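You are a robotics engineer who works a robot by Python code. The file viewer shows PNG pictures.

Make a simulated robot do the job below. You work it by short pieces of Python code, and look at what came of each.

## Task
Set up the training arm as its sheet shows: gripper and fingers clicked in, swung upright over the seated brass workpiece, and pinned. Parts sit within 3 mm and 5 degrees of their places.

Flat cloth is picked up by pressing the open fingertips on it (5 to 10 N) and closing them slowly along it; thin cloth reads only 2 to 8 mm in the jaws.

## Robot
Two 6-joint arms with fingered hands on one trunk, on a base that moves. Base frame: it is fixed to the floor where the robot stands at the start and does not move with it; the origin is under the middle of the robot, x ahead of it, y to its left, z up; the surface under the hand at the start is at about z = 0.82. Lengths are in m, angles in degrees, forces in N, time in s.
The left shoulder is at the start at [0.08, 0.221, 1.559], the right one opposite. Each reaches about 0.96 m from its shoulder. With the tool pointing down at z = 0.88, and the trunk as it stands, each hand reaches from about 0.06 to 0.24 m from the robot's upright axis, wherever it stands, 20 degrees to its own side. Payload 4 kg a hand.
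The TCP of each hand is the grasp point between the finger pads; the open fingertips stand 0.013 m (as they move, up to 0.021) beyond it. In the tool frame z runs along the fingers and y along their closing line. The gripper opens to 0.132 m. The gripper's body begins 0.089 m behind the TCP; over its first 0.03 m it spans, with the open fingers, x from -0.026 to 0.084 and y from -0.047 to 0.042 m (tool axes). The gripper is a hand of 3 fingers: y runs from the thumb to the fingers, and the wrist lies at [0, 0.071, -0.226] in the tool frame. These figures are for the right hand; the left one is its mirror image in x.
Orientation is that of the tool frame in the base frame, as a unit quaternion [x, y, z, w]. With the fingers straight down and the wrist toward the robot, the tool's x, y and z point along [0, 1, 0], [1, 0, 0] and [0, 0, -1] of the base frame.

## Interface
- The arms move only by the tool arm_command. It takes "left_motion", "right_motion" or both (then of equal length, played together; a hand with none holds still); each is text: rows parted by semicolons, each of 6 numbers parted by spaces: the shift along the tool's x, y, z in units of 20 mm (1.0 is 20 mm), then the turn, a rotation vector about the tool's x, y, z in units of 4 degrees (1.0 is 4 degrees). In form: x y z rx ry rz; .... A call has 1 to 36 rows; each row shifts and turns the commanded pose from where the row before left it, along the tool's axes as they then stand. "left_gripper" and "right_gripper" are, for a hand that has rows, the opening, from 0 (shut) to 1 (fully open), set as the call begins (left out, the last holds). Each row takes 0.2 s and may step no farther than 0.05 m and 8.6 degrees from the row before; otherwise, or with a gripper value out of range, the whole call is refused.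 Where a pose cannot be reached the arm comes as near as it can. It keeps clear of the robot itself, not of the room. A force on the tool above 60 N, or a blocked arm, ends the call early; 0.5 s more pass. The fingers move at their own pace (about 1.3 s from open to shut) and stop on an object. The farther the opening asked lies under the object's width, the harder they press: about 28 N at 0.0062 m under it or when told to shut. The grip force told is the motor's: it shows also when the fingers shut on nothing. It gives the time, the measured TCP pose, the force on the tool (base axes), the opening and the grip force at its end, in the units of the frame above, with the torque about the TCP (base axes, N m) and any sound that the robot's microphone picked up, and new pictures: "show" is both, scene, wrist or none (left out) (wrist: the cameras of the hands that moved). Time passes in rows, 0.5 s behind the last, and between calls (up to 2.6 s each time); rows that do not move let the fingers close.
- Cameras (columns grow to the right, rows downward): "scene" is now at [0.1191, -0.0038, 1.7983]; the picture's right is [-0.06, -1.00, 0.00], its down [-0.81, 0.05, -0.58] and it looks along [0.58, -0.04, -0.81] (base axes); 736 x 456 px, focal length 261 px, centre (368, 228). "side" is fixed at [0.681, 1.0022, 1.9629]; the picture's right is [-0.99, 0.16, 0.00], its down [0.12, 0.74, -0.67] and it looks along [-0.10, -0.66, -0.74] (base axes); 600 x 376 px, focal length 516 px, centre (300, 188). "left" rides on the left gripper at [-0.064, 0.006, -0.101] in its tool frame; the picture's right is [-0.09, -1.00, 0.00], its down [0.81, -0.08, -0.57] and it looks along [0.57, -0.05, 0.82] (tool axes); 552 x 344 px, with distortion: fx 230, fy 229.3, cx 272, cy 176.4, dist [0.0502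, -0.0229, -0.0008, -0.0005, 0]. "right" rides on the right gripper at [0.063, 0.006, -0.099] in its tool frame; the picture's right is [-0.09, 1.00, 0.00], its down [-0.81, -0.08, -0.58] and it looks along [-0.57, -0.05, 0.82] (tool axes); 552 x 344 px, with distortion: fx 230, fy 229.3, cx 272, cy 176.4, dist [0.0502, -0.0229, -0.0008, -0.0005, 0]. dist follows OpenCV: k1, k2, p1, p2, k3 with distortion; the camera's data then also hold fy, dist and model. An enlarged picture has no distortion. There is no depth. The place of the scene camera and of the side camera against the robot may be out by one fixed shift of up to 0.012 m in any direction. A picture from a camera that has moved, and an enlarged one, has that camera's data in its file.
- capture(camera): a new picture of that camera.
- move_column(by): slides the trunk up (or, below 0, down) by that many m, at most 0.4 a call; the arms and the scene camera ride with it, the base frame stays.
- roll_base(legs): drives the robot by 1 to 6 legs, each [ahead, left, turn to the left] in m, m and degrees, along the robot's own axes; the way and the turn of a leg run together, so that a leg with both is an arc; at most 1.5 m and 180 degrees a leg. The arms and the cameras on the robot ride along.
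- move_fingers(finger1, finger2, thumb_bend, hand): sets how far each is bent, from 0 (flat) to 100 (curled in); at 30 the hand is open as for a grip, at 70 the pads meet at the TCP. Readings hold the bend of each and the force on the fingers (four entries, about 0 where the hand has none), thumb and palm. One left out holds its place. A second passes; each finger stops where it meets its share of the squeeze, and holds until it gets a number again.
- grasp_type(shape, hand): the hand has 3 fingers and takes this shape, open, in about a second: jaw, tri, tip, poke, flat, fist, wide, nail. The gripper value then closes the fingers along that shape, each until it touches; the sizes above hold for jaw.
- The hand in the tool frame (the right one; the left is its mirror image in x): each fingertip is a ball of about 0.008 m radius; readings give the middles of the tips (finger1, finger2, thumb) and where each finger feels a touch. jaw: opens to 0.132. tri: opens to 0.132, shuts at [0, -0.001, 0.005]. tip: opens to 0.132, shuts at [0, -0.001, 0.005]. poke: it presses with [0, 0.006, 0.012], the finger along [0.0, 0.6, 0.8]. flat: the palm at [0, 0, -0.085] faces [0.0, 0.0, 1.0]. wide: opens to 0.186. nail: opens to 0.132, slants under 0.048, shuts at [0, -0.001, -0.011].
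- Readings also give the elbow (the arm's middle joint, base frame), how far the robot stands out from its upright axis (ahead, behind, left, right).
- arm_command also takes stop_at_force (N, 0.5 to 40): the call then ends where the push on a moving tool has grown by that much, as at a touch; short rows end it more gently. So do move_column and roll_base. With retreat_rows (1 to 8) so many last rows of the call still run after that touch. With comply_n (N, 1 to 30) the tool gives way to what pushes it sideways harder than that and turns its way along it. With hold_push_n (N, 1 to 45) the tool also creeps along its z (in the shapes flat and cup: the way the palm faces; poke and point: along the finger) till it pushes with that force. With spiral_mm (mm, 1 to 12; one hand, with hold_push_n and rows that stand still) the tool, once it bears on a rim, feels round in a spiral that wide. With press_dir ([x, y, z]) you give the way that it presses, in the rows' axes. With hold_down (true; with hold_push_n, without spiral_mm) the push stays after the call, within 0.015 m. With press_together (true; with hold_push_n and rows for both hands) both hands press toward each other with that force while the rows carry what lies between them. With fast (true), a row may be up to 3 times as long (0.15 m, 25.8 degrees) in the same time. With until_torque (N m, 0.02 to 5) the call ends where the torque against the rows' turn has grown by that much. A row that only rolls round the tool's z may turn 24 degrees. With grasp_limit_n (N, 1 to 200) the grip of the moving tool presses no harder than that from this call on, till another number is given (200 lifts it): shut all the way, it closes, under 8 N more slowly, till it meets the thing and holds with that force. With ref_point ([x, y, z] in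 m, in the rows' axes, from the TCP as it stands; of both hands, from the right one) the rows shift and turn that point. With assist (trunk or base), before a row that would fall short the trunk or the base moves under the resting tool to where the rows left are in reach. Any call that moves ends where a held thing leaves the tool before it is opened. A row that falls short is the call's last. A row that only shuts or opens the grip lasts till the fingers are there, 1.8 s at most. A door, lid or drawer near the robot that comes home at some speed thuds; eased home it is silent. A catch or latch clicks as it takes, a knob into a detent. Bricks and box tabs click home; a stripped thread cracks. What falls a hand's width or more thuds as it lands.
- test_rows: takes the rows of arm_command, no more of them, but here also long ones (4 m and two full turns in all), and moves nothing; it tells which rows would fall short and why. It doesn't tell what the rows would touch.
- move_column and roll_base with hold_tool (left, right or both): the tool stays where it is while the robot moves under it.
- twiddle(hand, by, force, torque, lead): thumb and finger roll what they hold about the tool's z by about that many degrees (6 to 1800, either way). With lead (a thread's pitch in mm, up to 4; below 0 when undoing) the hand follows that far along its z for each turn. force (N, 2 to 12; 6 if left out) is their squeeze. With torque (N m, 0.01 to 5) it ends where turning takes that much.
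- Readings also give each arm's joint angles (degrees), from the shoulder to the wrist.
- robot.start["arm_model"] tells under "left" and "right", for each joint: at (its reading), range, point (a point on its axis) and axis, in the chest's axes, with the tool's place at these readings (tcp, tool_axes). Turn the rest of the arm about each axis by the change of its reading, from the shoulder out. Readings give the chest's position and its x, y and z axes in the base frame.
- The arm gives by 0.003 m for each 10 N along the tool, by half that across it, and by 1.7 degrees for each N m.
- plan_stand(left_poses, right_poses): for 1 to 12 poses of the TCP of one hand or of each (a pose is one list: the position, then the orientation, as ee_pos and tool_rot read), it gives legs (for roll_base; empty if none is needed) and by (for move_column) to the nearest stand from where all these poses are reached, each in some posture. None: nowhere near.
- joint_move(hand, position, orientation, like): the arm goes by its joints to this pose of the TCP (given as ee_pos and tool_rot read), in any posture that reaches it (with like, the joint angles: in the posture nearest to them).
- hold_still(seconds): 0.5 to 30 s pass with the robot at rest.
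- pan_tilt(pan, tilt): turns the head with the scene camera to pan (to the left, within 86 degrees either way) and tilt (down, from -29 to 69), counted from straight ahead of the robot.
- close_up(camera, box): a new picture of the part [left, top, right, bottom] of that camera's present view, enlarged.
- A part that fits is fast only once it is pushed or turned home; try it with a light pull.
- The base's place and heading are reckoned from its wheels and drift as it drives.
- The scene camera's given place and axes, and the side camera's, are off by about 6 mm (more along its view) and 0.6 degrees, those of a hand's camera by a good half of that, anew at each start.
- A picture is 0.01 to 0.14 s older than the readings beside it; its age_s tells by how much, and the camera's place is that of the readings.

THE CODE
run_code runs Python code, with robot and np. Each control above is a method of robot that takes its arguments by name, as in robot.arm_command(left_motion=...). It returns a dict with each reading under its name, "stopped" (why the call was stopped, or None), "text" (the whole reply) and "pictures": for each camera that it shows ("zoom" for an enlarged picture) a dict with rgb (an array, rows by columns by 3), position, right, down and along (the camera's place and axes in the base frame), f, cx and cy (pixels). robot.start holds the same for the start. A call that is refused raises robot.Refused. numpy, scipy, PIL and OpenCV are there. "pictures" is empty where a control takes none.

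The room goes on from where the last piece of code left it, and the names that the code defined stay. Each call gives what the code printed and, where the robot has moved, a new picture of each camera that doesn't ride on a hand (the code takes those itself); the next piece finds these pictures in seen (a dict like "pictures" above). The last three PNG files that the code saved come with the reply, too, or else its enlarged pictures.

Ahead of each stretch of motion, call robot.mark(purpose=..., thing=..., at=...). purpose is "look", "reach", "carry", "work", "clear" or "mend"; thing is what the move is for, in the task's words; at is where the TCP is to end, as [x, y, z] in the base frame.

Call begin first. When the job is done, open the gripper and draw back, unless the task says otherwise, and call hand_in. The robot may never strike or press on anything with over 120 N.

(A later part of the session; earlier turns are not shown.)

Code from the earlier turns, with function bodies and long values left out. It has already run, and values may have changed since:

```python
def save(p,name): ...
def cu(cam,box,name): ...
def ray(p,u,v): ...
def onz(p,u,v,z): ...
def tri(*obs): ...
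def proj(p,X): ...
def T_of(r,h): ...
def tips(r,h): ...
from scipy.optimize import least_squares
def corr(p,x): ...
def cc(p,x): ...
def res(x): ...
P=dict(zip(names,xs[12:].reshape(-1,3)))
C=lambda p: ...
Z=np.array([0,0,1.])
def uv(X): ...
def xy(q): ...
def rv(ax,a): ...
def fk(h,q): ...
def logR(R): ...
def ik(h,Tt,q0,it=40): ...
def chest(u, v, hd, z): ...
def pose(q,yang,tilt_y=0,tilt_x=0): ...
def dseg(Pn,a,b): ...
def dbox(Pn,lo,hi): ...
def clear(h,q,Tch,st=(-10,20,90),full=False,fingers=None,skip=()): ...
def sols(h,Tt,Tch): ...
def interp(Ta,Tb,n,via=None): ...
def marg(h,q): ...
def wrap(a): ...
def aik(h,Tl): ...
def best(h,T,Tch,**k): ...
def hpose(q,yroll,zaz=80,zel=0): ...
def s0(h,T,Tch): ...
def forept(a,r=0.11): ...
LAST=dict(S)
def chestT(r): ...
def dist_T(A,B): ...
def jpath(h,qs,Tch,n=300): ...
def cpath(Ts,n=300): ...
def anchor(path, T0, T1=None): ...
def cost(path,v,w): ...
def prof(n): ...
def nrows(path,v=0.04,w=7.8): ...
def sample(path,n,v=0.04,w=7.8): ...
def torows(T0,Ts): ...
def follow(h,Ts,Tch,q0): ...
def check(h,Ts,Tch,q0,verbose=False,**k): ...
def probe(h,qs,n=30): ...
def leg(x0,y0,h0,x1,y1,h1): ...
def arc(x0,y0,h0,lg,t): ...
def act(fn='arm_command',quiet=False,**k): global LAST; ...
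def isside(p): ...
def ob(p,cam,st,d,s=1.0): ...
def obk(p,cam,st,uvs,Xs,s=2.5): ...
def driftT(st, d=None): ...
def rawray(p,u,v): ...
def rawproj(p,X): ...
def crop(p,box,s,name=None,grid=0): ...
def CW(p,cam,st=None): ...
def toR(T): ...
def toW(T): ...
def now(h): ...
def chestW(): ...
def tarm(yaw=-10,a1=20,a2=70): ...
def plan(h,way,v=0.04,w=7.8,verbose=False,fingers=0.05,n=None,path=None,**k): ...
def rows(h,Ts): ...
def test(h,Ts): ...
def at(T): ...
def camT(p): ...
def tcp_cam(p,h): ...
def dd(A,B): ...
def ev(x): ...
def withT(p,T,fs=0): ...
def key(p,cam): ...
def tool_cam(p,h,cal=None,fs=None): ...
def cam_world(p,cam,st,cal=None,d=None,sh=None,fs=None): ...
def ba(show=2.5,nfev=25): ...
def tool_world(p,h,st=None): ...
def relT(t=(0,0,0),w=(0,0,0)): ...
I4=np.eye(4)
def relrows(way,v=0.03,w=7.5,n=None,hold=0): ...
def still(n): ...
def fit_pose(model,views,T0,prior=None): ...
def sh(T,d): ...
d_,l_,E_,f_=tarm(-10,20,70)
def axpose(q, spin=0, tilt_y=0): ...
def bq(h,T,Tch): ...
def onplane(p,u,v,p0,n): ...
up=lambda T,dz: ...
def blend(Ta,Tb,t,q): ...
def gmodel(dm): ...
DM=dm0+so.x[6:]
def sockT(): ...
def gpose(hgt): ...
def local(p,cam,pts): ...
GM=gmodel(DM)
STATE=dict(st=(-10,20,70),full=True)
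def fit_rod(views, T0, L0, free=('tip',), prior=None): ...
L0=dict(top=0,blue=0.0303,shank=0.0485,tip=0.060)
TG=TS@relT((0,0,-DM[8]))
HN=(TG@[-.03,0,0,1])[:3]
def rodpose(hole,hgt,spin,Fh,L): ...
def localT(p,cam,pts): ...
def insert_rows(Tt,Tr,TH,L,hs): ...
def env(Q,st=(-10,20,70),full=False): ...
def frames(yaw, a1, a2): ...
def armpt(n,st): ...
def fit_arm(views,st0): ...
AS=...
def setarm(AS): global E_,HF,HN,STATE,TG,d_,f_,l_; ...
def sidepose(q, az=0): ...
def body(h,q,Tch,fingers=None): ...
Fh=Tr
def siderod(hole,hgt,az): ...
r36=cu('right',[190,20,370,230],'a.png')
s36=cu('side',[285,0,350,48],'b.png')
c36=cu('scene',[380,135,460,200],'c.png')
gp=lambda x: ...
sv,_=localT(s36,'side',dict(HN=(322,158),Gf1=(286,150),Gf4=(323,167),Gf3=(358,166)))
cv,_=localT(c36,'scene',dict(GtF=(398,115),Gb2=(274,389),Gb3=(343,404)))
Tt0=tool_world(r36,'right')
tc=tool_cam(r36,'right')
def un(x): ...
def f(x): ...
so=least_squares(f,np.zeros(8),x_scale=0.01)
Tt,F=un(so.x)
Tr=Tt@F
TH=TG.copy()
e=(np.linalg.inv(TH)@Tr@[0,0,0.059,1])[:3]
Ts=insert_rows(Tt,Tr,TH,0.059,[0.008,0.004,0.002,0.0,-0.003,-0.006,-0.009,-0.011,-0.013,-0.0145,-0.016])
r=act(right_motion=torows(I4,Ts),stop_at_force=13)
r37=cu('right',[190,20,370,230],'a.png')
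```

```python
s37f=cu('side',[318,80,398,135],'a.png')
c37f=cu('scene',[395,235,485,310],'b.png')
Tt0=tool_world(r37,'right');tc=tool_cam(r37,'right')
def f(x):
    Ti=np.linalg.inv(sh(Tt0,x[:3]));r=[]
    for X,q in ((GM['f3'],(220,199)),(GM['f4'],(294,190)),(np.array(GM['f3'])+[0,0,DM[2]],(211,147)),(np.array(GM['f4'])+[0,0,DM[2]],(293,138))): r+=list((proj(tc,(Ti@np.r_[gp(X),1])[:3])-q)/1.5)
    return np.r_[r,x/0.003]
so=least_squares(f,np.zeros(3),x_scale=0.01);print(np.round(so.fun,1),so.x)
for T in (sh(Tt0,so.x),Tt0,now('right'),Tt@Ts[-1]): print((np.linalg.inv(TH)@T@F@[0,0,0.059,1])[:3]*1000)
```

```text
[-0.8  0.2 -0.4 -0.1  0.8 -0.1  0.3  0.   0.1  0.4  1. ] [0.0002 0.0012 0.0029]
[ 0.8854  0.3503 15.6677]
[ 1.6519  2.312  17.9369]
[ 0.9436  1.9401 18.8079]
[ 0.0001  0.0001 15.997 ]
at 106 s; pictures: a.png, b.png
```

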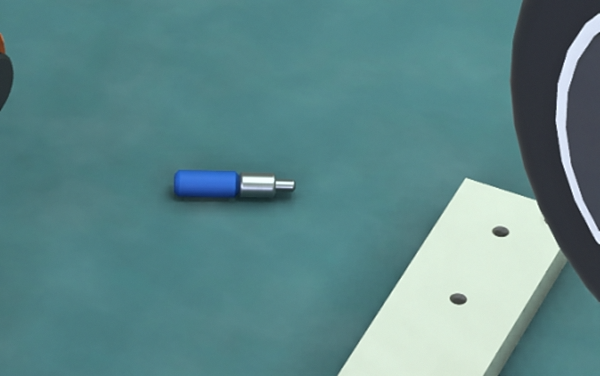

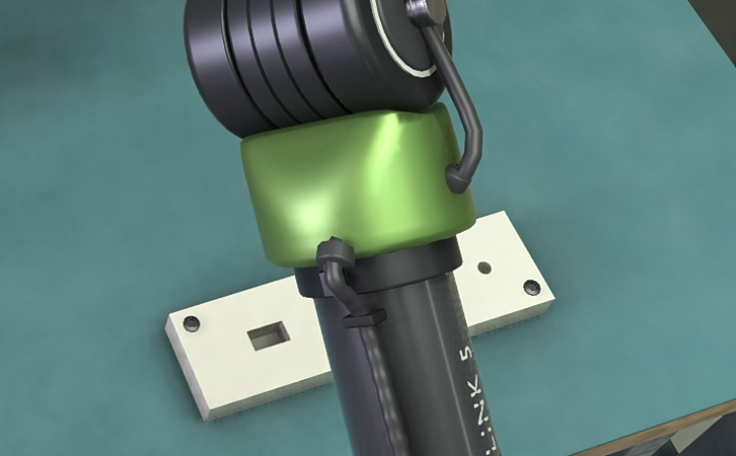

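```python
sw=CW(s37f,'side');RA=uv(onz(sw,173,183,0.829));RB=uv(onz(sw,296,186,0.829));rd=(RB-RA)*[1,1,0];print(RA,RB,np.linalg.norm(rd));rd/=np.linalg.norm(rd);raz=np.degrees(np.arctan2(rd[1],rd[0]));print(raz)
RG=RA*[1,1,0]+0.0195*rd+[0,0,0.8225]
Tch=chestW();q0=np.array(LAST['right_joint angles']);T0=now('right')
Tp=pose(RG+[0,0,0.024],raz-90);Tq=pose(RG+[0,0,0.075],raz-90)
Ta=sh(T0,xy(f_)*0.012-T0[:3,2]*0.06)
qa,qq,qp=[s0('right',T,Tch) for T in (Ta,Tq,Tp)];print(qa,qq,qp)
qm=0.5*(qa+qq);qm[[0,1,3]]=[16,-22,122]
p=anchor(jpath('right',[q0,qa,qm,qq,qp],Tch),T0);p=anchor(p[::-1],Tp)[::-1]
Ts=plan('right',None,path=p,verbose=True,fingers=0.03,skip=('fingN','table'));test('right',Ts)
```

```text
[0.0573 0.4754 0.829 ] [0.0833 0.4202 0.829 ] 0.060978298840513624
-64.76823282425747
[-10.4288 -11.298    0.     129.3958 -50.3741 -52.508  -27.9313] [   2.4114   19.1291    0.       74.4572  -31.3459  -67.986  -126.2391] [   2.4156   20.2777    0.       64.1914  -33.7259  -60.2906 -120.7983]
[-0.0413  0.4957  1.2265] [-11.  -4. 122. -51. -52. -27.] 25 (0.021, 'fin', 'grip')
[-0.0418  0.4659  1.2338] [-11.  -9. 127. -51. -53. -27.] 20 (0.037, 'fin', 'grip')
[-0.0346  0.4441  1.2064] [-10. -13. 129. -50. -53. -29.] 18 (0.033, 'fin', 'grip')
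[-0.0143  0.4296  1.177 ] [ -7. -14. 128. -50. -54. -33.] 19 (0.043, 'fin', 'grip')
[0.0077 0.4139 1.1496] [ -4. -16. 128. -49. -54. -38.] 19 (0.067, 'fin', 'grip')
[0.0292 0.3963 1.1229] [ -1. -17. 127. -48. -55. -43.] 20 (0.096, 'fin', 'grip')
[0.0494 0.3766 1.0967] [  2. -18. 126. -47. -56. -48.] 21 (0.13, 'fin', 'grip')
[0.0676 0.3548 1.0706] [  6. -19. 126. -46. -57. -53.] 21 (0.167, 'fin', 'grip')
[0.0832 0.3311 1.0445] [  9. -20. 125. -45. -58. -59.] 22 (0.201, 'fin', 'grip')
[0.0953 0.3059 1.0181] [ 12. -21. 124. -43. -59. -65.] 23 (0.233, 'fin', 'grip')
[0.1023 0.2802 0.9903] [ 15. -22. 123. -42. -60. -72.] 24 (0.259, 'fin', 'hub')
[0.0985 0.2631 0.9628] [ 15. -22. 121. -41. -61. -78.] 26 (0.269, 'fin', 'hub')
[0.0923 0.2616 0.9408] [ 15. -20. 118. -40. -62. -85.] 29 (0.268, 'fin', 'hub')
[0.0892 0.274  0.9256] [ 14. -17. 115. -38. -63. -92.] 32 (0.251, 'wr', 'grip')
[0.0883 0.2986 0.917 ] [ 12. -12. 110. -37. -64. -99.] 37 (0.222, 'wr', 'grip')
[0.0879 0.3329 0.9149] [  10.   -6.  105.  -35.  -65. -106.] 42 (0.185, 'wr', 'grip')
[0.0863 0.3713 0.9178] [   8.    0.  100.  -34.  -66. -113.] 47 (0.144, 'wr', 'grip')
[0.0825 0.4093 0.923 ] [   6.    7.   94.  -33.  -67. -118.] 48 (0.102, 'wr', 'grip')
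[0.0754 0.4465 0.9254] [   4.   13.   86.  -32.  -67. -123.] 48 (0.059, 'wr', 'grip')
[0.0667 0.461  0.905 ] [   2.   19.   76.  -31.  -68. -126.] 46 (0.034, 'wr', 'grip')
[0.0654 0.456  0.8752] [   2.   20.   70.  -32.  -66. -125.] 47 (0.045, 'wr', 'grip')
[0.066  0.4581 0.8561] [   2.   20.   66.  -33.  -62. -122.] 50 (0.058, 'wr', 'grip')
[0.0656 0.4578 0.8465] [   2.   20.   64.  -34.  -60. -121.] 51 (0.065, 'wr', 'grip')
right 23 rows; joint margin 18.4 clear (0.021, 'fin', 'grip')
every row is in reach
at 106 s; pictures: scene, side
```

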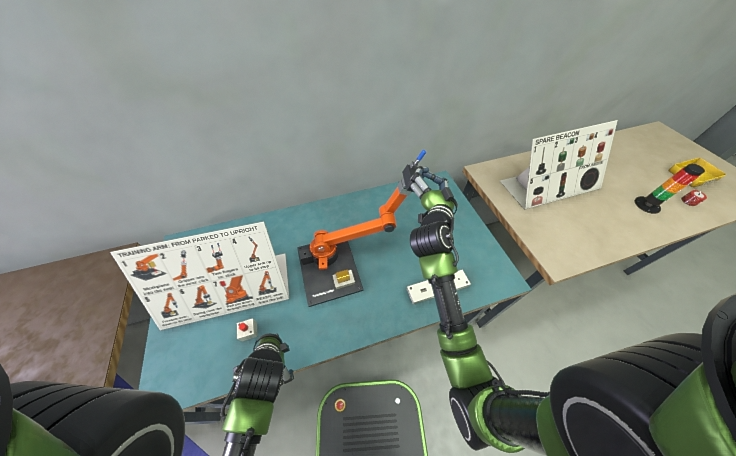

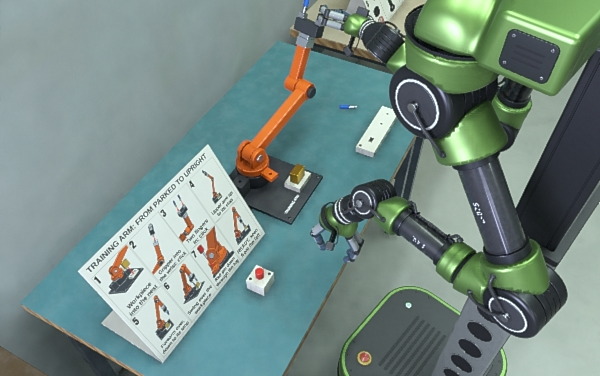

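```python
Ta=sh(T0,xy(f_)*0.012-T0[:3,2]*0.065)
way=[sh(T0,xy(f_)*0.008-T0[:3,2]*0.02),Ta,blend(T0,Tp,0.2,[0.0,0.405,1.18]),blend(T0,Tp,0.55,[0.07,0.39,1.04]),blend(T0,Tp,0.88,[0.085,0.41,0.915]),blend(T0,Tp,0.98,[0.072,0.445,0.865]),Tp]
Ts=plan('right',way,verbose=True,fingers=0.03,skip=('fingN','table'));test('right',Ts)
```

```text
[-0.0393  0.4961  1.2265] [-11.  -4. 122. -51. -53. -28.] 25 (0.021, 'fin', 'grip')
[-0.0416  0.4663  1.2273] [-11.  -9. 127. -51. -53. -28.] 20 (0.032, 'fin', 'grip')
[-0.0314  0.4333  1.2232] [ -8. -14. 132. -47. -51. -32.] 15 (0.052, 'fin', 'grip')
[-0.0174  0.4192  1.2076] [ -2. -15. 134. -37. -50. -47.] 13 (0.06, 'fin', 'grip')
[-0.0064  0.4098  1.1908] [  2. -15. 135. -28. -51. -60.] 12 (0.069, 'fin', 'grip')
[0.0056 0.4014 1.1706] [  7. -15. 135. -21. -53. -73.] 12 (0.079, 'fin', 'grip')
[0.0212 0.3943 1.1453] [ 11. -14. 133. -14. -55. -84.] 14 (0.091, 'fin', 'grip')
[0.0385 0.3894 1.1161] [ 15. -12. 130. -10. -57. -94.] 17 (0.11, 'fin', 'grip')
[0.0544 0.3873 1.0853] [  17.   -9.  126.   -8.  -58. -103.] 21 (0.133, 'fin', 'grip')
[0.0662 0.3883 1.0551] [  18.   -7.  122.   -8.  -60. -109.] 25 (0.156, 'fin', 'grip')
[0.0723 0.3918 1.0275] [  17.   -4.  117.  -10.  -61. -114.] 30 (0.167, 'fin', 'grip')
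[0.0763 0.3954 1.0016] [  15.   -2.  112.  -12.  -63. -118.] 35 (0.167, 'box', 'grip')
[0.0793 0.3991 0.9761] [  14.    1.  107.  -15.  -64. -121.] 40 (0.158, 'box', 'grip')
[0.0819 0.4033 0.95  ] [  12.    4.  101.  -19.  -65. -124.] 46 (0.145, 'wr', 'grip')
[0.0844 0.4086 0.9216] [  10.    7.   94.  -23.  -65. -126.] 46 (0.122, 'wr', 'grip')
[0.0814 0.4236 0.891 ] [   7.   12.   83.  -27.  -64. -126.] 46 (0.093, 'wr', 'grip')
[0.0733 0.4422 0.8688] [   4.   16.   74.  -31.  -63. -124.] 48 (0.072, 'wr', 'grip')
[0.0683 0.4526 0.8539] [   3.   19.   67.  -33.  -61. -122.] 50 (0.066, 'wr', 'grip')
[0.0656 0.4578 0.8465] [   2.   20.   64.  -34.  -60. -121.] 51 (0.065, 'wr', 'grip')
right 19 rows; joint margin 11.9 clear (0.021, 'fin', 'grip')
every row is in reach
at 106 s; pictures: scene, side
```

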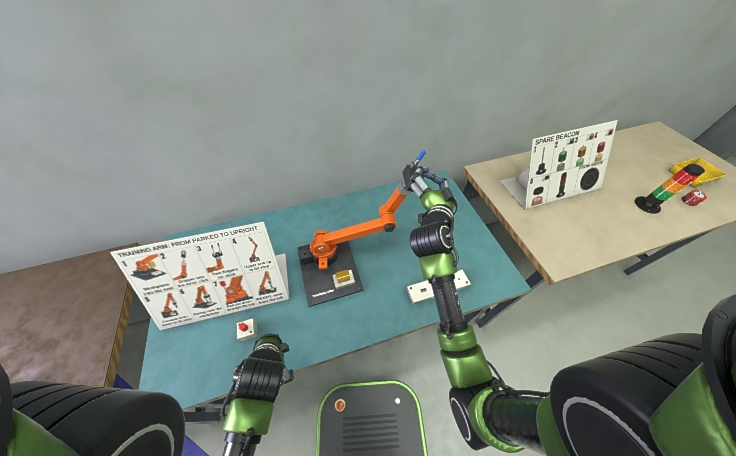

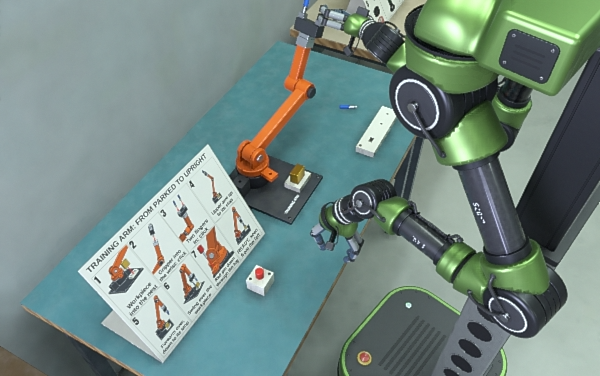

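```python
robot.mark(purpose='mend',thing='fallen first finger',at=at(pose(RG,raz-90)))
r=act(right_motion=rows('right',Ts),right_gripper=0.21);R38=r
print(r['right_fingertips'])
r38=cu('right',[190,60,370,230],'a.png')
s38=cu('side',[318,70,398,125],'b.png')
```

```text
t 110.8 stopped: None
  right uv [0.0591 0.4639 0.8487] F [-0.7, -0.1, 0.1] M [0.02, -0.01, 0.03] open 0.0274 grip 0.0 q [2.6, 19.4, 0.0, 66.3, -33.1, -60.9, -121.8]
  ["right joints allow a turn about the tool's z of: [80.0, -30.0]"]
[[0.0119, 0.0217, -0.0107], [-0.0116, 0.0204, -0.0113], [0.0008, -0.0232, -0.0128]]
at 111 s; pictures: scene, side, a.png, b.png
```

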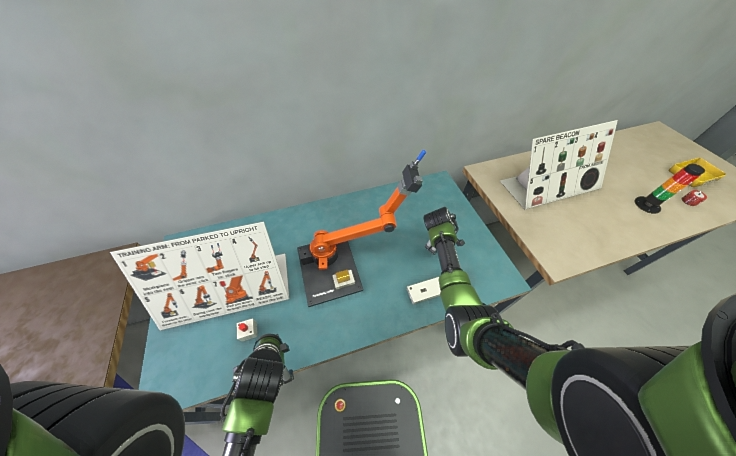

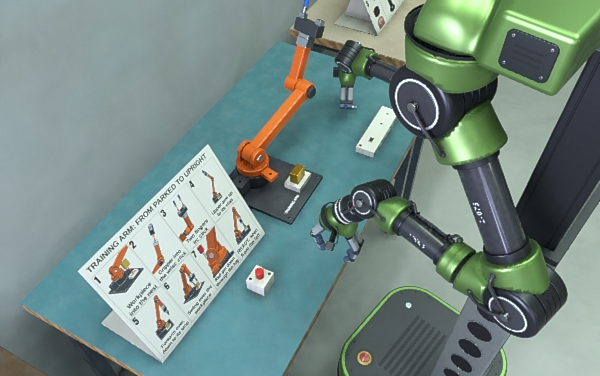

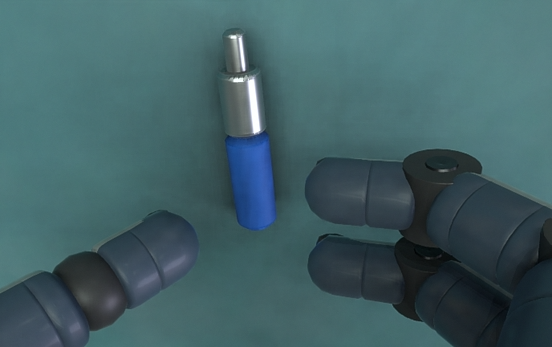

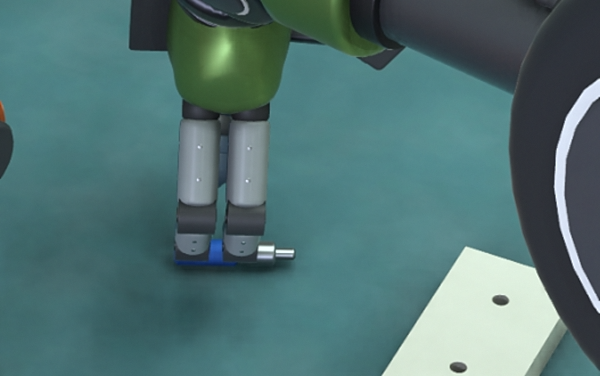

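```python
Tt=tool_world(r38,'right');Ti=np.linalg.inv(Tt);c=CW(r38,'right')
pts=[(Ti@np.r_[onz(c,u,v,0.8275),1])[:3] for u,v in ((233,32),(247,128),(257,219))];ang=np.degrees(np.arctan2(*(pts[0]-pts[2])[1::-1]));print(pts,ang)
o=pts[2]+(pts[0]-pts[2])/np.linalg.norm(pts[0]-pts[2])*0.0175;o[2]=0;o[1]+=0.0005;dn=Ti[:3,:3]@-Z;print(o,dn)
Ts=[relT(o*min(1,k/2)+dn*d,(0,0,ang*min(1,k/2))) for k,d in enumerate((0.007,0.014,0.020,0.025,0.028,0.030,0.032,0.034,0.036),1)]
z0=LAST['right_ee_pos'][2]
r=act(right_motion=torows(I4,Ts),stop_at_force=3);print('down',z0-r['right_ee_pos'][2],r['right_finger forces'],r.get('right_touch'))
r39=cu('right',[190,60,370,230],'a.png')
```

```text
[array([ 0.0423, -0.001 ,  0.0212]), array([ 0.016 , -0.0003,  0.0212]), array([-0.0157, -0.0006,  0.0212])] -0.393048252868465
[ 0.0018 -0.0002  0.    ] [-0.0001 -0.0025  1.0001]
t 113.2 stopped: stopped in row 8 (right hand): the force on the tool changed by as much as was asked; the commanded pose now lies on the row's line, as far along as the tool got
  right uv [0.062  0.4622 0.819 ] F [0.4, 0.3, 2.4] M [-0.05, 0.01, 0.03] open 0.0272 grip 0.0 q [3.0, 20.7, 0.0, 59.2, -34.8, -55.8, -118.9]
  ["right joints allow a turn about the tool's z of: [60.0, -30.0]", "stopped in row 8 (right hand): the force on the tool changed by as much as was asked; the commanded pose now lies on the row's line, as far along as the tool got"]
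down 0.02970000000000006 [0.0, 0.1, 0.0, 0.0, 2.5, 0.0] [None, None, [-0.0009, -0.0205, -0.0006]]
at 113 s; pictures: scene, side, a.png
```

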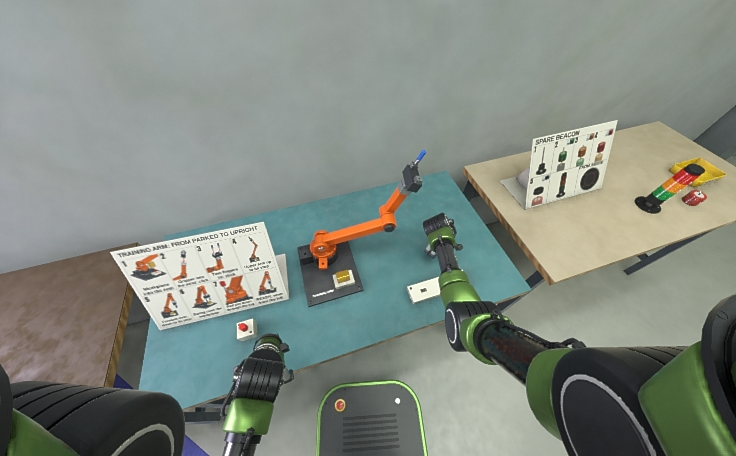

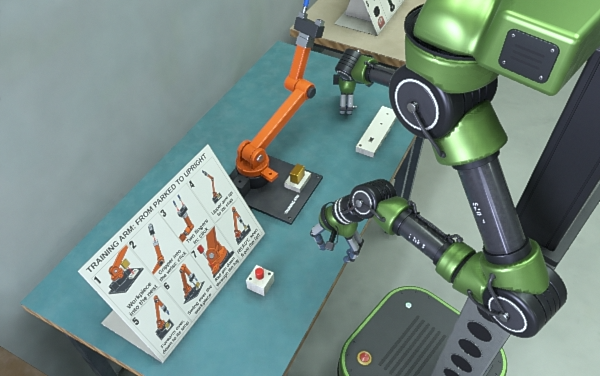

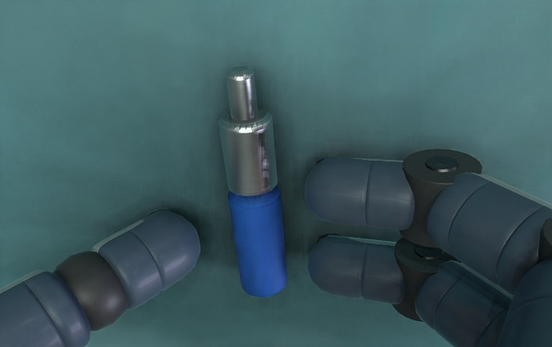

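```python
r=act(right_motion=still(8),right_gripper=0.0,grasp_limit_n=24,hold_push_n=6);R39=r
print(r['right_fingertips'],r['right_finger forces'],r.get('right_touch'))
r39=cu('right',[190,60,370,230],'a.png')
```

```text
t 116.8 stopped: None
  right uv [0.0613 0.4627 0.8168] F [-1.5, 0.0, 5.6] M [-0.04, -0.01, 0.03] open 0.0095 grip 23.8 q [2.9, 20.9, 0.0, 58.4, -35.0, -55.3, -118.5]
  ["right joints allow a turn about the tool's z of: [60.0, -30.0]"]
[[0.0116, 0.0118, -0.0125], [-0.0123, 0.0108, -0.0125], [-0.0005, -0.0111, -0.0136]] [10.9, 11.0, 0.1, 0.0, 22.0, 0.1] [[0.0109, 0.0063, -0.0123], [-0.0118, 0.0056, -0.0109], [-0.0004, -0.0054, -0.0119]]
at 117 s; pictures: scene, side, a.png
```

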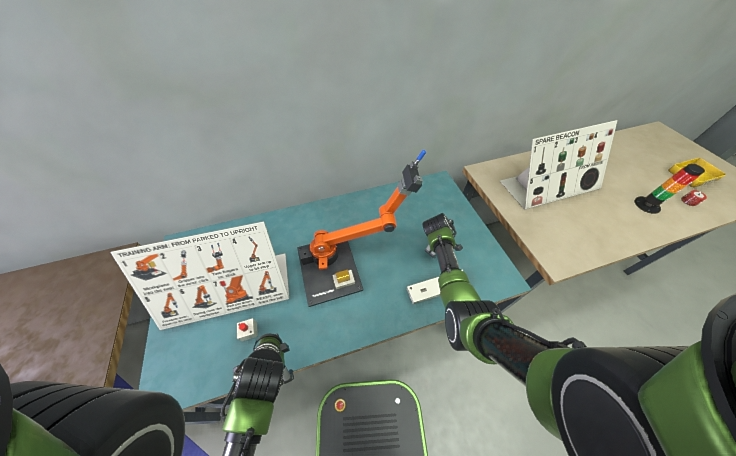

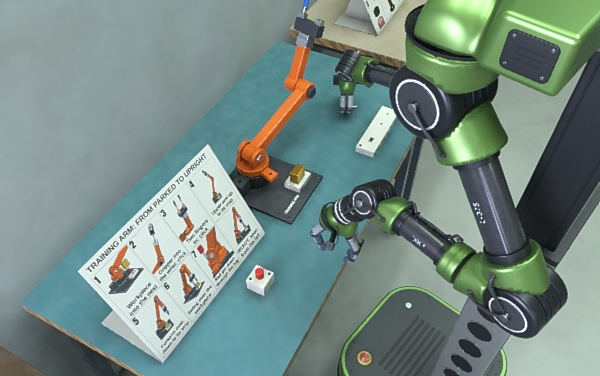

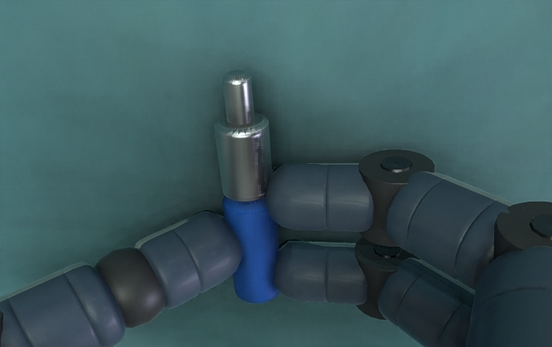

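```python
r=act(right_motion=torows(I4,[relT((0,0,-d)) for d in (0.004,0.012,0.02,0.028)]));R40=r
print(r['right_fingertips'],r['right_finger forces'],r.get('right_touch'))
r40=cu('right',[190,60,370,230],'a.png')
s40=cu('side',[322,72,382,122],'b.png')
```

```text
t 118.2 stopped: None
  right uv [0.0606 0.4614 0.8416] F [0.5, 0.3, -0.4] M [0.01, -0.02, 0.02] open 0.0085 grip 24.0 q [2.9, 19.5, 0.0, 65.1, -33.1, -59.8, -121.9]
  ["right joints allow a turn about the tool's z of: [80.0, -30.0]"]
[[0.012, 0.0112, -0.0119], [-0.0123, 0.0108, -0.0125], [0.0005, -0.0119, -0.0133]] [9.5, 9.7, 0.0, 0.0, 19.4, 0.0] [[0.0101, 0.0057, -0.0115], [-0.0114, 0.0059, -0.0114], [0.0006, -0.0062, -0.0121]]
at 118 s; pictures: scene, side, a.png, b.png
```

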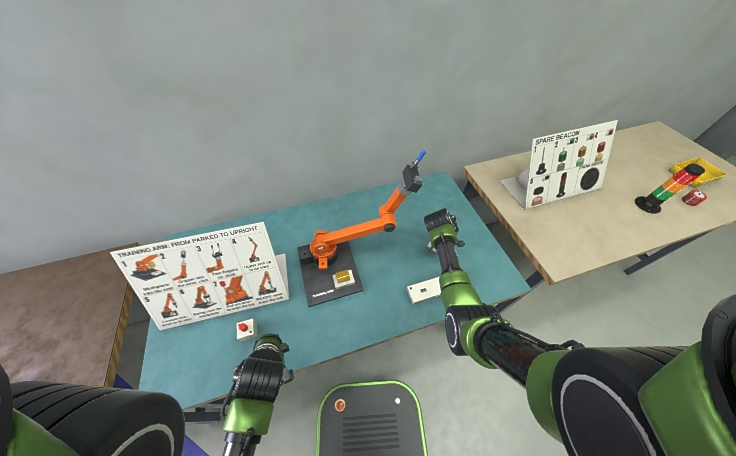

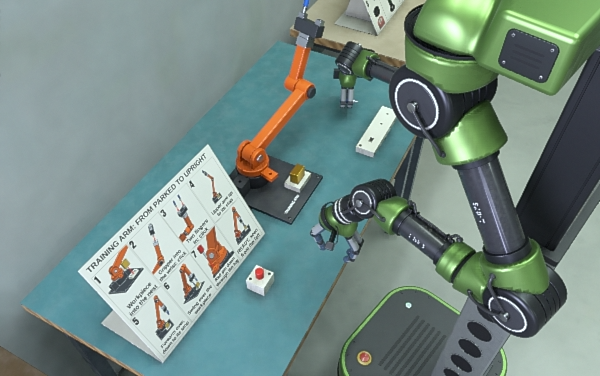

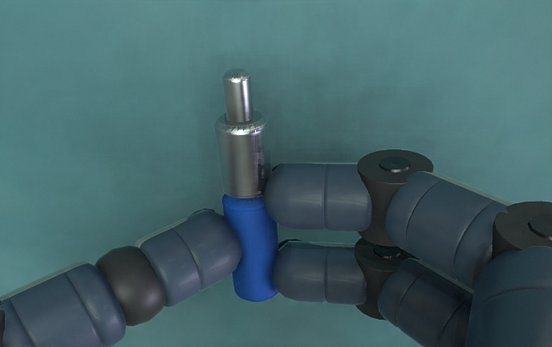

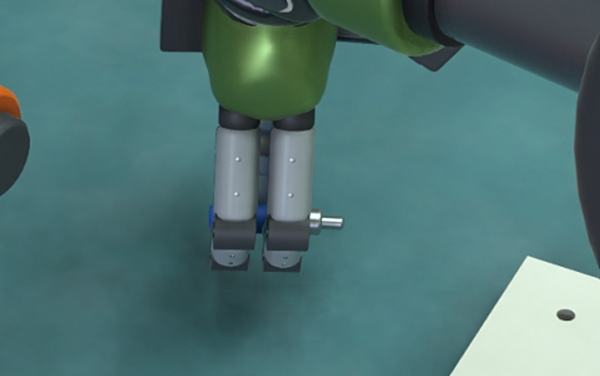

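```python
RX=relT((-0.0185,0,-0.0105),(0,90,0))
Fh,LF=fit_rod([(tool_cam(r40,'right'),dict(top=(257,289),blue=(250,190),shank=(240,127),tip=(236,77)),2)],RX,L0,free=(),prior=(0.0007,0.02))
print(Fh[:3,3],Fh[:3,2],Fh@[0,0,0.059,1])
T0=now('right');Tp=siderod(HN,0.007,-10);Tq=sh(siderod(HN,0.025,-10),-0.04*Tp[:3,2])
way=[blend(T0,Tp,0.03,[0.074,0.44,0.88]),blend(T0,Tp,0.14,[0.084,0.41,0.93]),blend(T0,Tp,0.45,[0.07,0.395,1.06]),blend(T0,Tp,0.8,[0.01,0.41,1.205]),Tq,Tp]
Ts=plan('right',way,verbose=False,fingers=0.03,skip=('fingN','table'));test('right',Ts)
tipw=np.array([uv((T@Fh@[0,0,0.059,1])[:3]) for T in Ts]);print('tip vs near hole',np.c_[(tipw-uv(HN))@f_,(tipw-uv(HN))@l_,(tipw-uv(HN))@np.cross(l_,f_)][-9:])
print([clear('right',q,chestW(),fingers=0.03,skip=('fingN','table'),**STATE) for q in follow('right',Ts,chestW(),np.array(LAST['right_joint angles']))][::2])
```

```text
res [ 1.1  0.1 -0.7  2.8  0.4 -1.6 -0.3 -0.8 -0.7 -0.4 -0.2 -0.7  0.3]
[-0.0187 -0.0003 -0.01  ] [ 0.9999  0.0146 -0.0051] [ 0.0403  0.0006 -0.0103  1.    ]
right 18 rows; joint margin 9.5 clear (0.029, 'fin', 'fingF')
every row is in reach
tip vs near hole [[-0.0407 -0.1167  0.1497]
 [-0.0226 -0.1132  0.1204]
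 [-0.0063 -0.1051  0.093 ]
 [ 0.0074 -0.0919  0.07  ]
 [ 0.0182 -0.0753  0.0471]
 [ 0.0261 -0.0521  0.0193]
 [ 0.0199 -0.0266  0.0017]
 [ 0.0118 -0.0086  0.0001]
 [ 0.007  -0.      0.    ]]
[(0.067, 'wr', 'grip'), (0.106, 'wr', 'grip'), (0.15, 'box', 'grip'), (0.157, 'fin', 'grip'), (0.126, 'fin', 'grip'), (0.092, 'fin', 'grip'), (0.074, 'fin', 'grip'), (0.065, 'fin', 'grip'), (0.038, 'fin', 'fingF')]
at 118 s; pictures: scene, side
```

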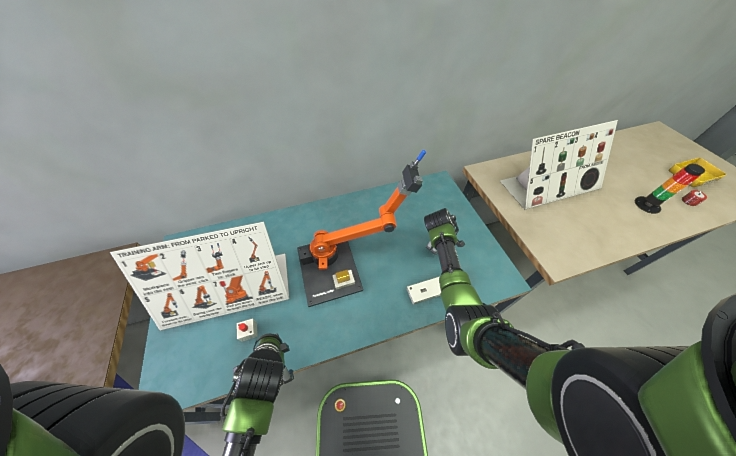

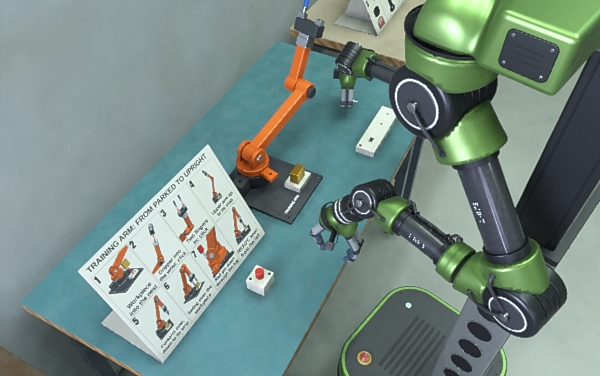

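```python
robot.mark(purpose='mend',thing='first finger into the gripper',at=at(siderod(HN,-0.0105,-10)))
r=act(right_motion=rows('right',Ts));R41=r
print(dd(Ts[-1],now('right')),r['right_fingertips'],r['right_finger forces'],r.get('right_touch'))
r41=cu('right',[190,20,370,230],'a.png')
r41a=cu('right',[225,20,325,130],'b.png')
s41=cu('side',[285,0,350,48],'c.png')
```

```text
t 122.2 stopped: None
  right uv [-0.0404  0.5116  1.2474] F [0.7, 0.2, 0.8] M [-0.04, -0.02, -0.02] open 0.0075 grip 23.8 q [-9.5, -1.3, 0.0, 124.1, -45.3, -55.7, -32.4]
  ["right joints allow a turn about the tool's z of: [240.0, -90.0]"]
(array([-1.2,  1.6, -0.6]), array([-0.02, -0.17, -0.17])) [[0.012, 0.0112, -0.0119], [-0.0123, 0.0108, -0.0125], [0.0004, -0.0123, -0.0126]] [9.2, 8.6, 0.0, 0.1, 18.8, 0.0] [[0.0101, 0.0058, -0.0084], [-0.0112, 0.0056, -0.0093], [-0.0001, -0.0056, -0.0114]]
at 122 s; pictures: scene, side, a.png, b.png, c.png
```

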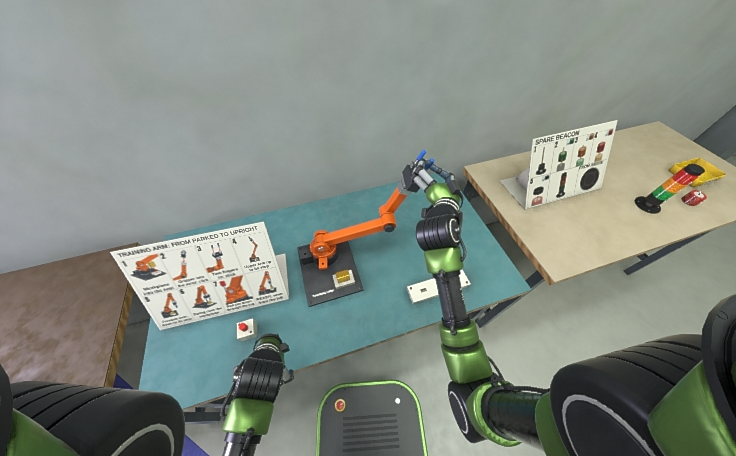

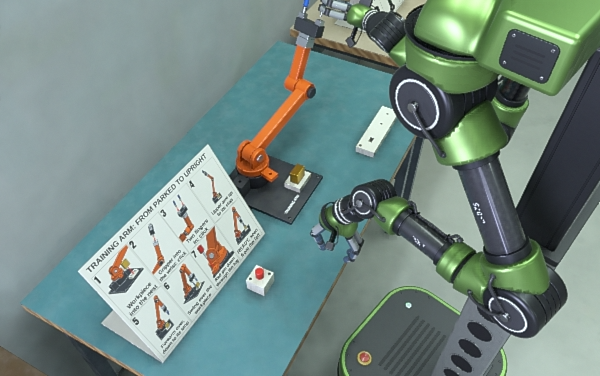

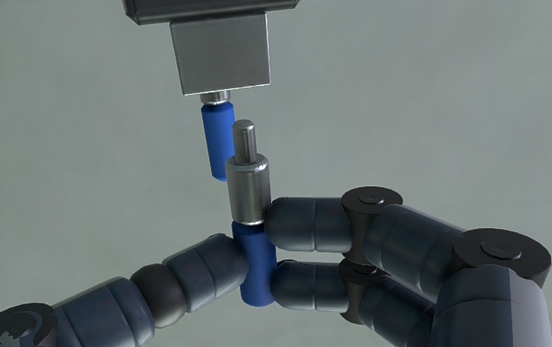

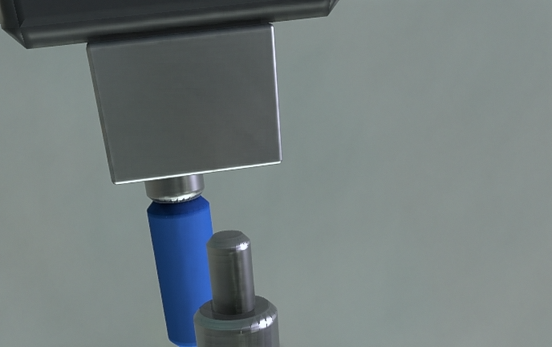

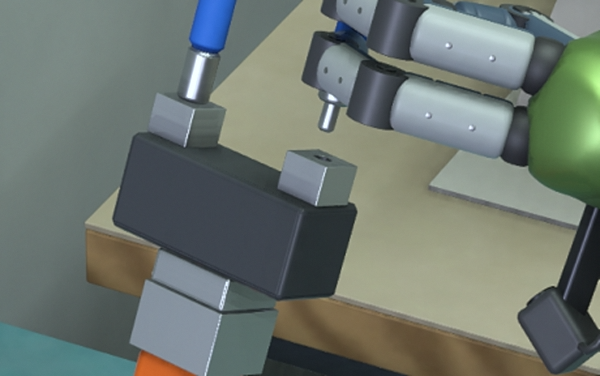

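```python
crop(s41,(270,85,370,185),7,'a.png')
def side_fit(rp,ra,sp,blk,tip_a,shank_a,rod,tip_s,holes,Fh):
    sv,_=localT(sp,'side',holes);Tt0=tool_world(rp,'right');tc=tool_cam(rp,'right');ta=tool_cam(ra,'right')
    un=lambda x:(sh(Tt0,x[:3]),Fh@ev(np.r_[x[3:8],0]))
    def f(x):
        Tt,F=un(x);Ti=np.linalg.inv(Tt);r=[]
        for X,q in zip((GM['f3'],GM['f4'],np.array(GM['f3'])+[0,0,DM[2]],np.array(GM['f4'])+[0,0,DM[2]]),blk): r+=list((proj(ta,(Ti@np.r_[gp(X),1])[:3])-q)/2.5)
        for n,q in (('tip',tip_a),('shank',shank_a)): r+=list((proj(ta,(F@[0,0,L0[n],1])[:3])-q)/np.array([2,4]))
        for n,q in rod.items(): r+=list((proj(tc,(F@[0,0,L0[n],1])[:3])-q)/np.array([1.5,3]))
        r+=list((proj(sv,(Tt@F@[0,0,L0['tip'],1])[:3])-tip_s)/np.array([0.6,1.2]))
        return np.r_[r,x[:3]/0.003,x[3:6]/0.003,x[6:8]/0.05]
    so=least_squares(f,np.zeros(8),x_scale=0.01);print(np.round(so.fun,1));Tt,F=un(so.x);Tr=Tt@F
    e=(np.linalg.inv(TH)@Tr@[0,0,0.059,1])[:3];print('tip vs hole',e*1000,'axis',np.degrees((np.linalg.inv(TH)@Tr)[:2,2]),'in hand',F[:3,3],F[:3,2],(F@[0,0,0.059,1])[:3]);return Tt,F,Tr
Tt,F,Tr=side_fit(r41,r41a,s41,[(113,184),(282,162),(86,43),(273,22)],(228,237),(235,311),dict(blue=(252,219),top=(258,297)),(325,128),dict(HN=(322,158)),Fh)
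```

```text
side offset [[-1.3, -1.3]]
[ 0.  -0.3 -0.  -0.1  0.1 -0.2  0.1  0.2 -0.   0.3 -0.1  0.7 -0.3  0.5  0.3 -0.1 -0.3  0.7 -0.5  0.4  1.  -0.6 -0.4 -0.  -0.4 -0.2]
tip vs hole [ -0.1785  -3.4836 -10.3512] axis [ 0.3518 -1.1097] in hand [-0.0187 -0.0016 -0.0081] [0.9994 0.0346 0.0035] [ 0.0402  0.0005 -0.0079]
at 122 s; pictures: a.png
```

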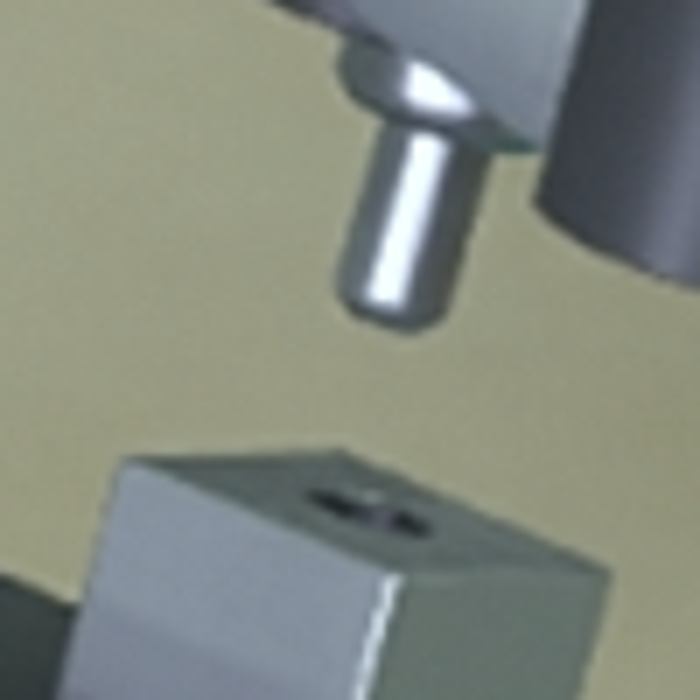

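```python
Tt,F,Tr=side_fit(r41,r41a,s41,[(113,184),(282,162),(86,43),(273,22)],(228,237),(235,311),dict(blue=(252,219),top=(258,297)),(325.2,129.3),dict(HN=(322,158)),Fh)
Ts=insert_rows(Tt,Tr,TH,0.059,[0.006,0.003,0.0015])
r=act(right_motion=torows(I4,Ts));R42=r
print(r['right_fingertips'],r['right_finger forces'],r.get('right_touch'))
r42=cu('right',[190,20,370,230],'a.png')
r42a=cu('right',[225,20,325,130],'b.png')
s42=cu('side',[285,0,350,48],'d.png');crop(s42,(270,100,370,200),7,'c.png')
```

```text
side offset [[-1.3, -1.3]]
[-0.  -0.2  0.   0.   0.  -0.2  0.1  0.2  0.   0.1 -0.1  0.5 -0.3  0.4  0.3 -0.1 -0.2  0.4 -0.4  0.3  1.  -0.5 -0.4  0.  -0.4 -0.2]
tip vs hole [ -0.3968  -3.4894 -10.1012] axis [ 0.299  -1.1363] in hand [-0.0185 -0.0015 -0.0085] [0.9994 0.0352 0.0026] [ 0.0405  0.0005 -0.0083]
t 123.3 stopped: None
  right uv [-0.0418  0.5139  1.239 ] F [0.0, -0.1, -0.5] M [-0.01, 0.0, -0.03] open 0.0075 grip 24.2 q [-9.8, -1.6, 0.0, 122.8, -46.9, -54.6, -31.5]
  ["right joints allow a turn about the tool's z of: [240.0, -90.0]"]
[[0.012, 0.0112, -0.0119], [-0.0123, 0.0108, -0.0125], [0.0004, -0.0123, -0.0126]] [9.3, 8.7, 0.0, 0.0, 18.7, 0.0] [[0.0099, 0.0063, -0.0075], [-0.011, 0.0058, -0.0093], [0.0001, -0.0063, -0.0113]]
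at 123 s; pictures: scene, side, b.png, d.png, c.png
```

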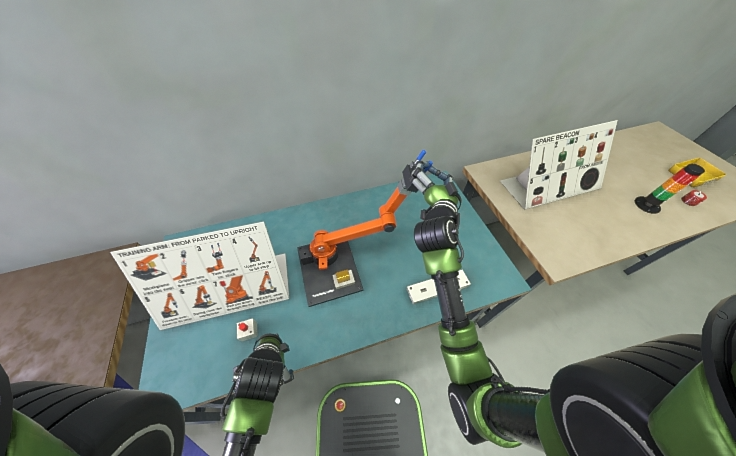

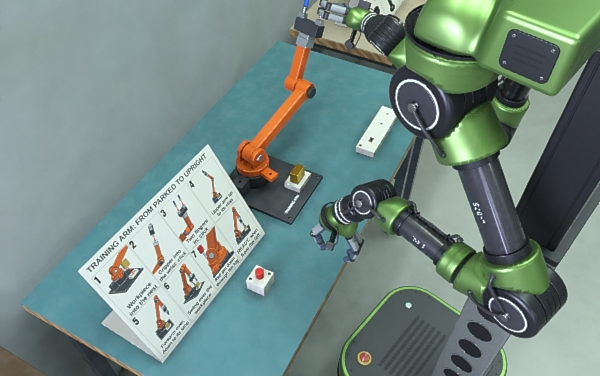

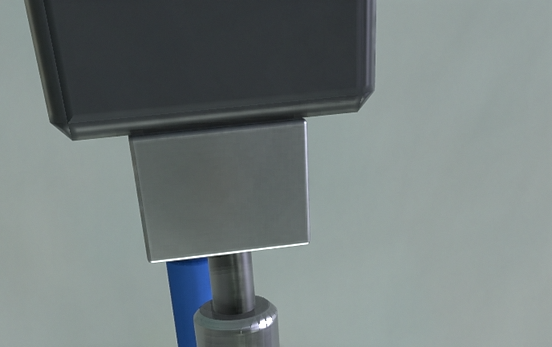

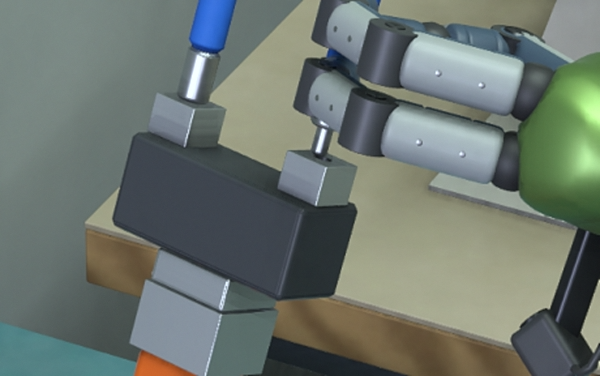

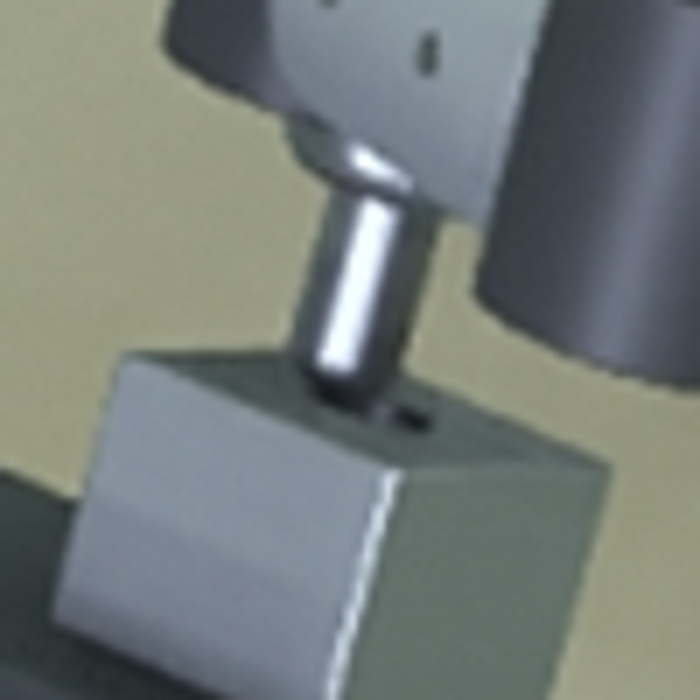

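```python
Tt,F2_,Tr=side_fit(r42,r42a,s42,[(148,263),(309,243),(128,136),(307,118)],(228,237),(236,311),dict(blue=(252,219),top=(258,297)),(318.6,154.4),dict(HN=(322,158)),F)
print('axes in side px per mm',[(proj(CW(s42,'side'),HN+TH[:3,i]*0.001)-proj(CW(s42,'side'),HN)) for i in range(3)])
```

```text
side offset [[-1.3, -1.3]]
[ 0.1 -0.1  0.3  0.1  0.2 -0.1 -0.4 -0.   0.3 -0.1 -0.4  0.4 -0.2  0.4  0.3 -0.2 -0.1  0.2 -0.3  0.1  0.9  0.  -0.   0.1 -0.   0.2]
tip vs hole [ 1.0419 -1.1231 -0.8343] axis [-0.3001 -0.1558] in hand [-0.0182 -0.0016 -0.0086] [ 0.9993  0.0375 -0.0054] [ 0.0407  0.0007 -0.0089]
axes in side px per mm [array([-2.204 , -0.9764]), array([ 1.6224, -0.0325]), array([-0.7797,  2.8256])]
at 123 s; pictures: none, as the robot has not moved
```

```python
Ts=insert_rows(Tt,Tr,TH,0.059,[0.001,0.001,0.0003,-0.0004,-0.0011,-0.0018,-0.0026,-0.0036,-0.005])
# keep the present orientation; shift only
tipT=F2_@[0,0,0.059,1];Ts=[relT((T@tipT-tipT)[:3]) for T in Ts]
r=act(right_motion=torows(I4,Ts),stop_at_force=2.5);R43=r
print(r['right_fingertips'],r['right_finger forces'],r.get('right_touch'))
r43a=cu('right',[225,20,325,130],'b.png')
s43=cu('side',[285,0,350,48],'d.png');crop(s43,(270,100,370,200),7,'c.png')
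```

```text
t 125.4 stopped: stopped in row 8 (right hand): the force on the tool changed by as much as was asked; the commanded pose now lies on the row's line, as far along as the tool got
  right uv [-0.0408  0.5116  1.2356] F [0.6, 0.0, -0.2] M [0.0, -0.02, -0.04] open 0.0075 grip 24.0 q [-9.6, -2.1, 0.0, 122.8, -46.9, -54.3, -31.2]
  ["right joints allow a turn about the tool's z of: [250.0, -90.0]", "stopped in row 8 (right hand): the force on the tool changed by as much as was asked; the commanded pose now lies on the row's line, as far along as the tool got"]
[[0.012, 0.0112, -0.0119], [-0.0123, 0.0108, -0.0125], [0.0003, -0.0115, -0.0131]] [9.8, 8.9, 0.1, 0.0, 18.6, 0.0] [[0.0099, 0.0059, -0.0078], [-0.0099, 0.0045, -0.0076], [-0.001, -0.0064, -0.0111]]
at 125 s; pictures: scene, side, b.png, d.png, c.png
```

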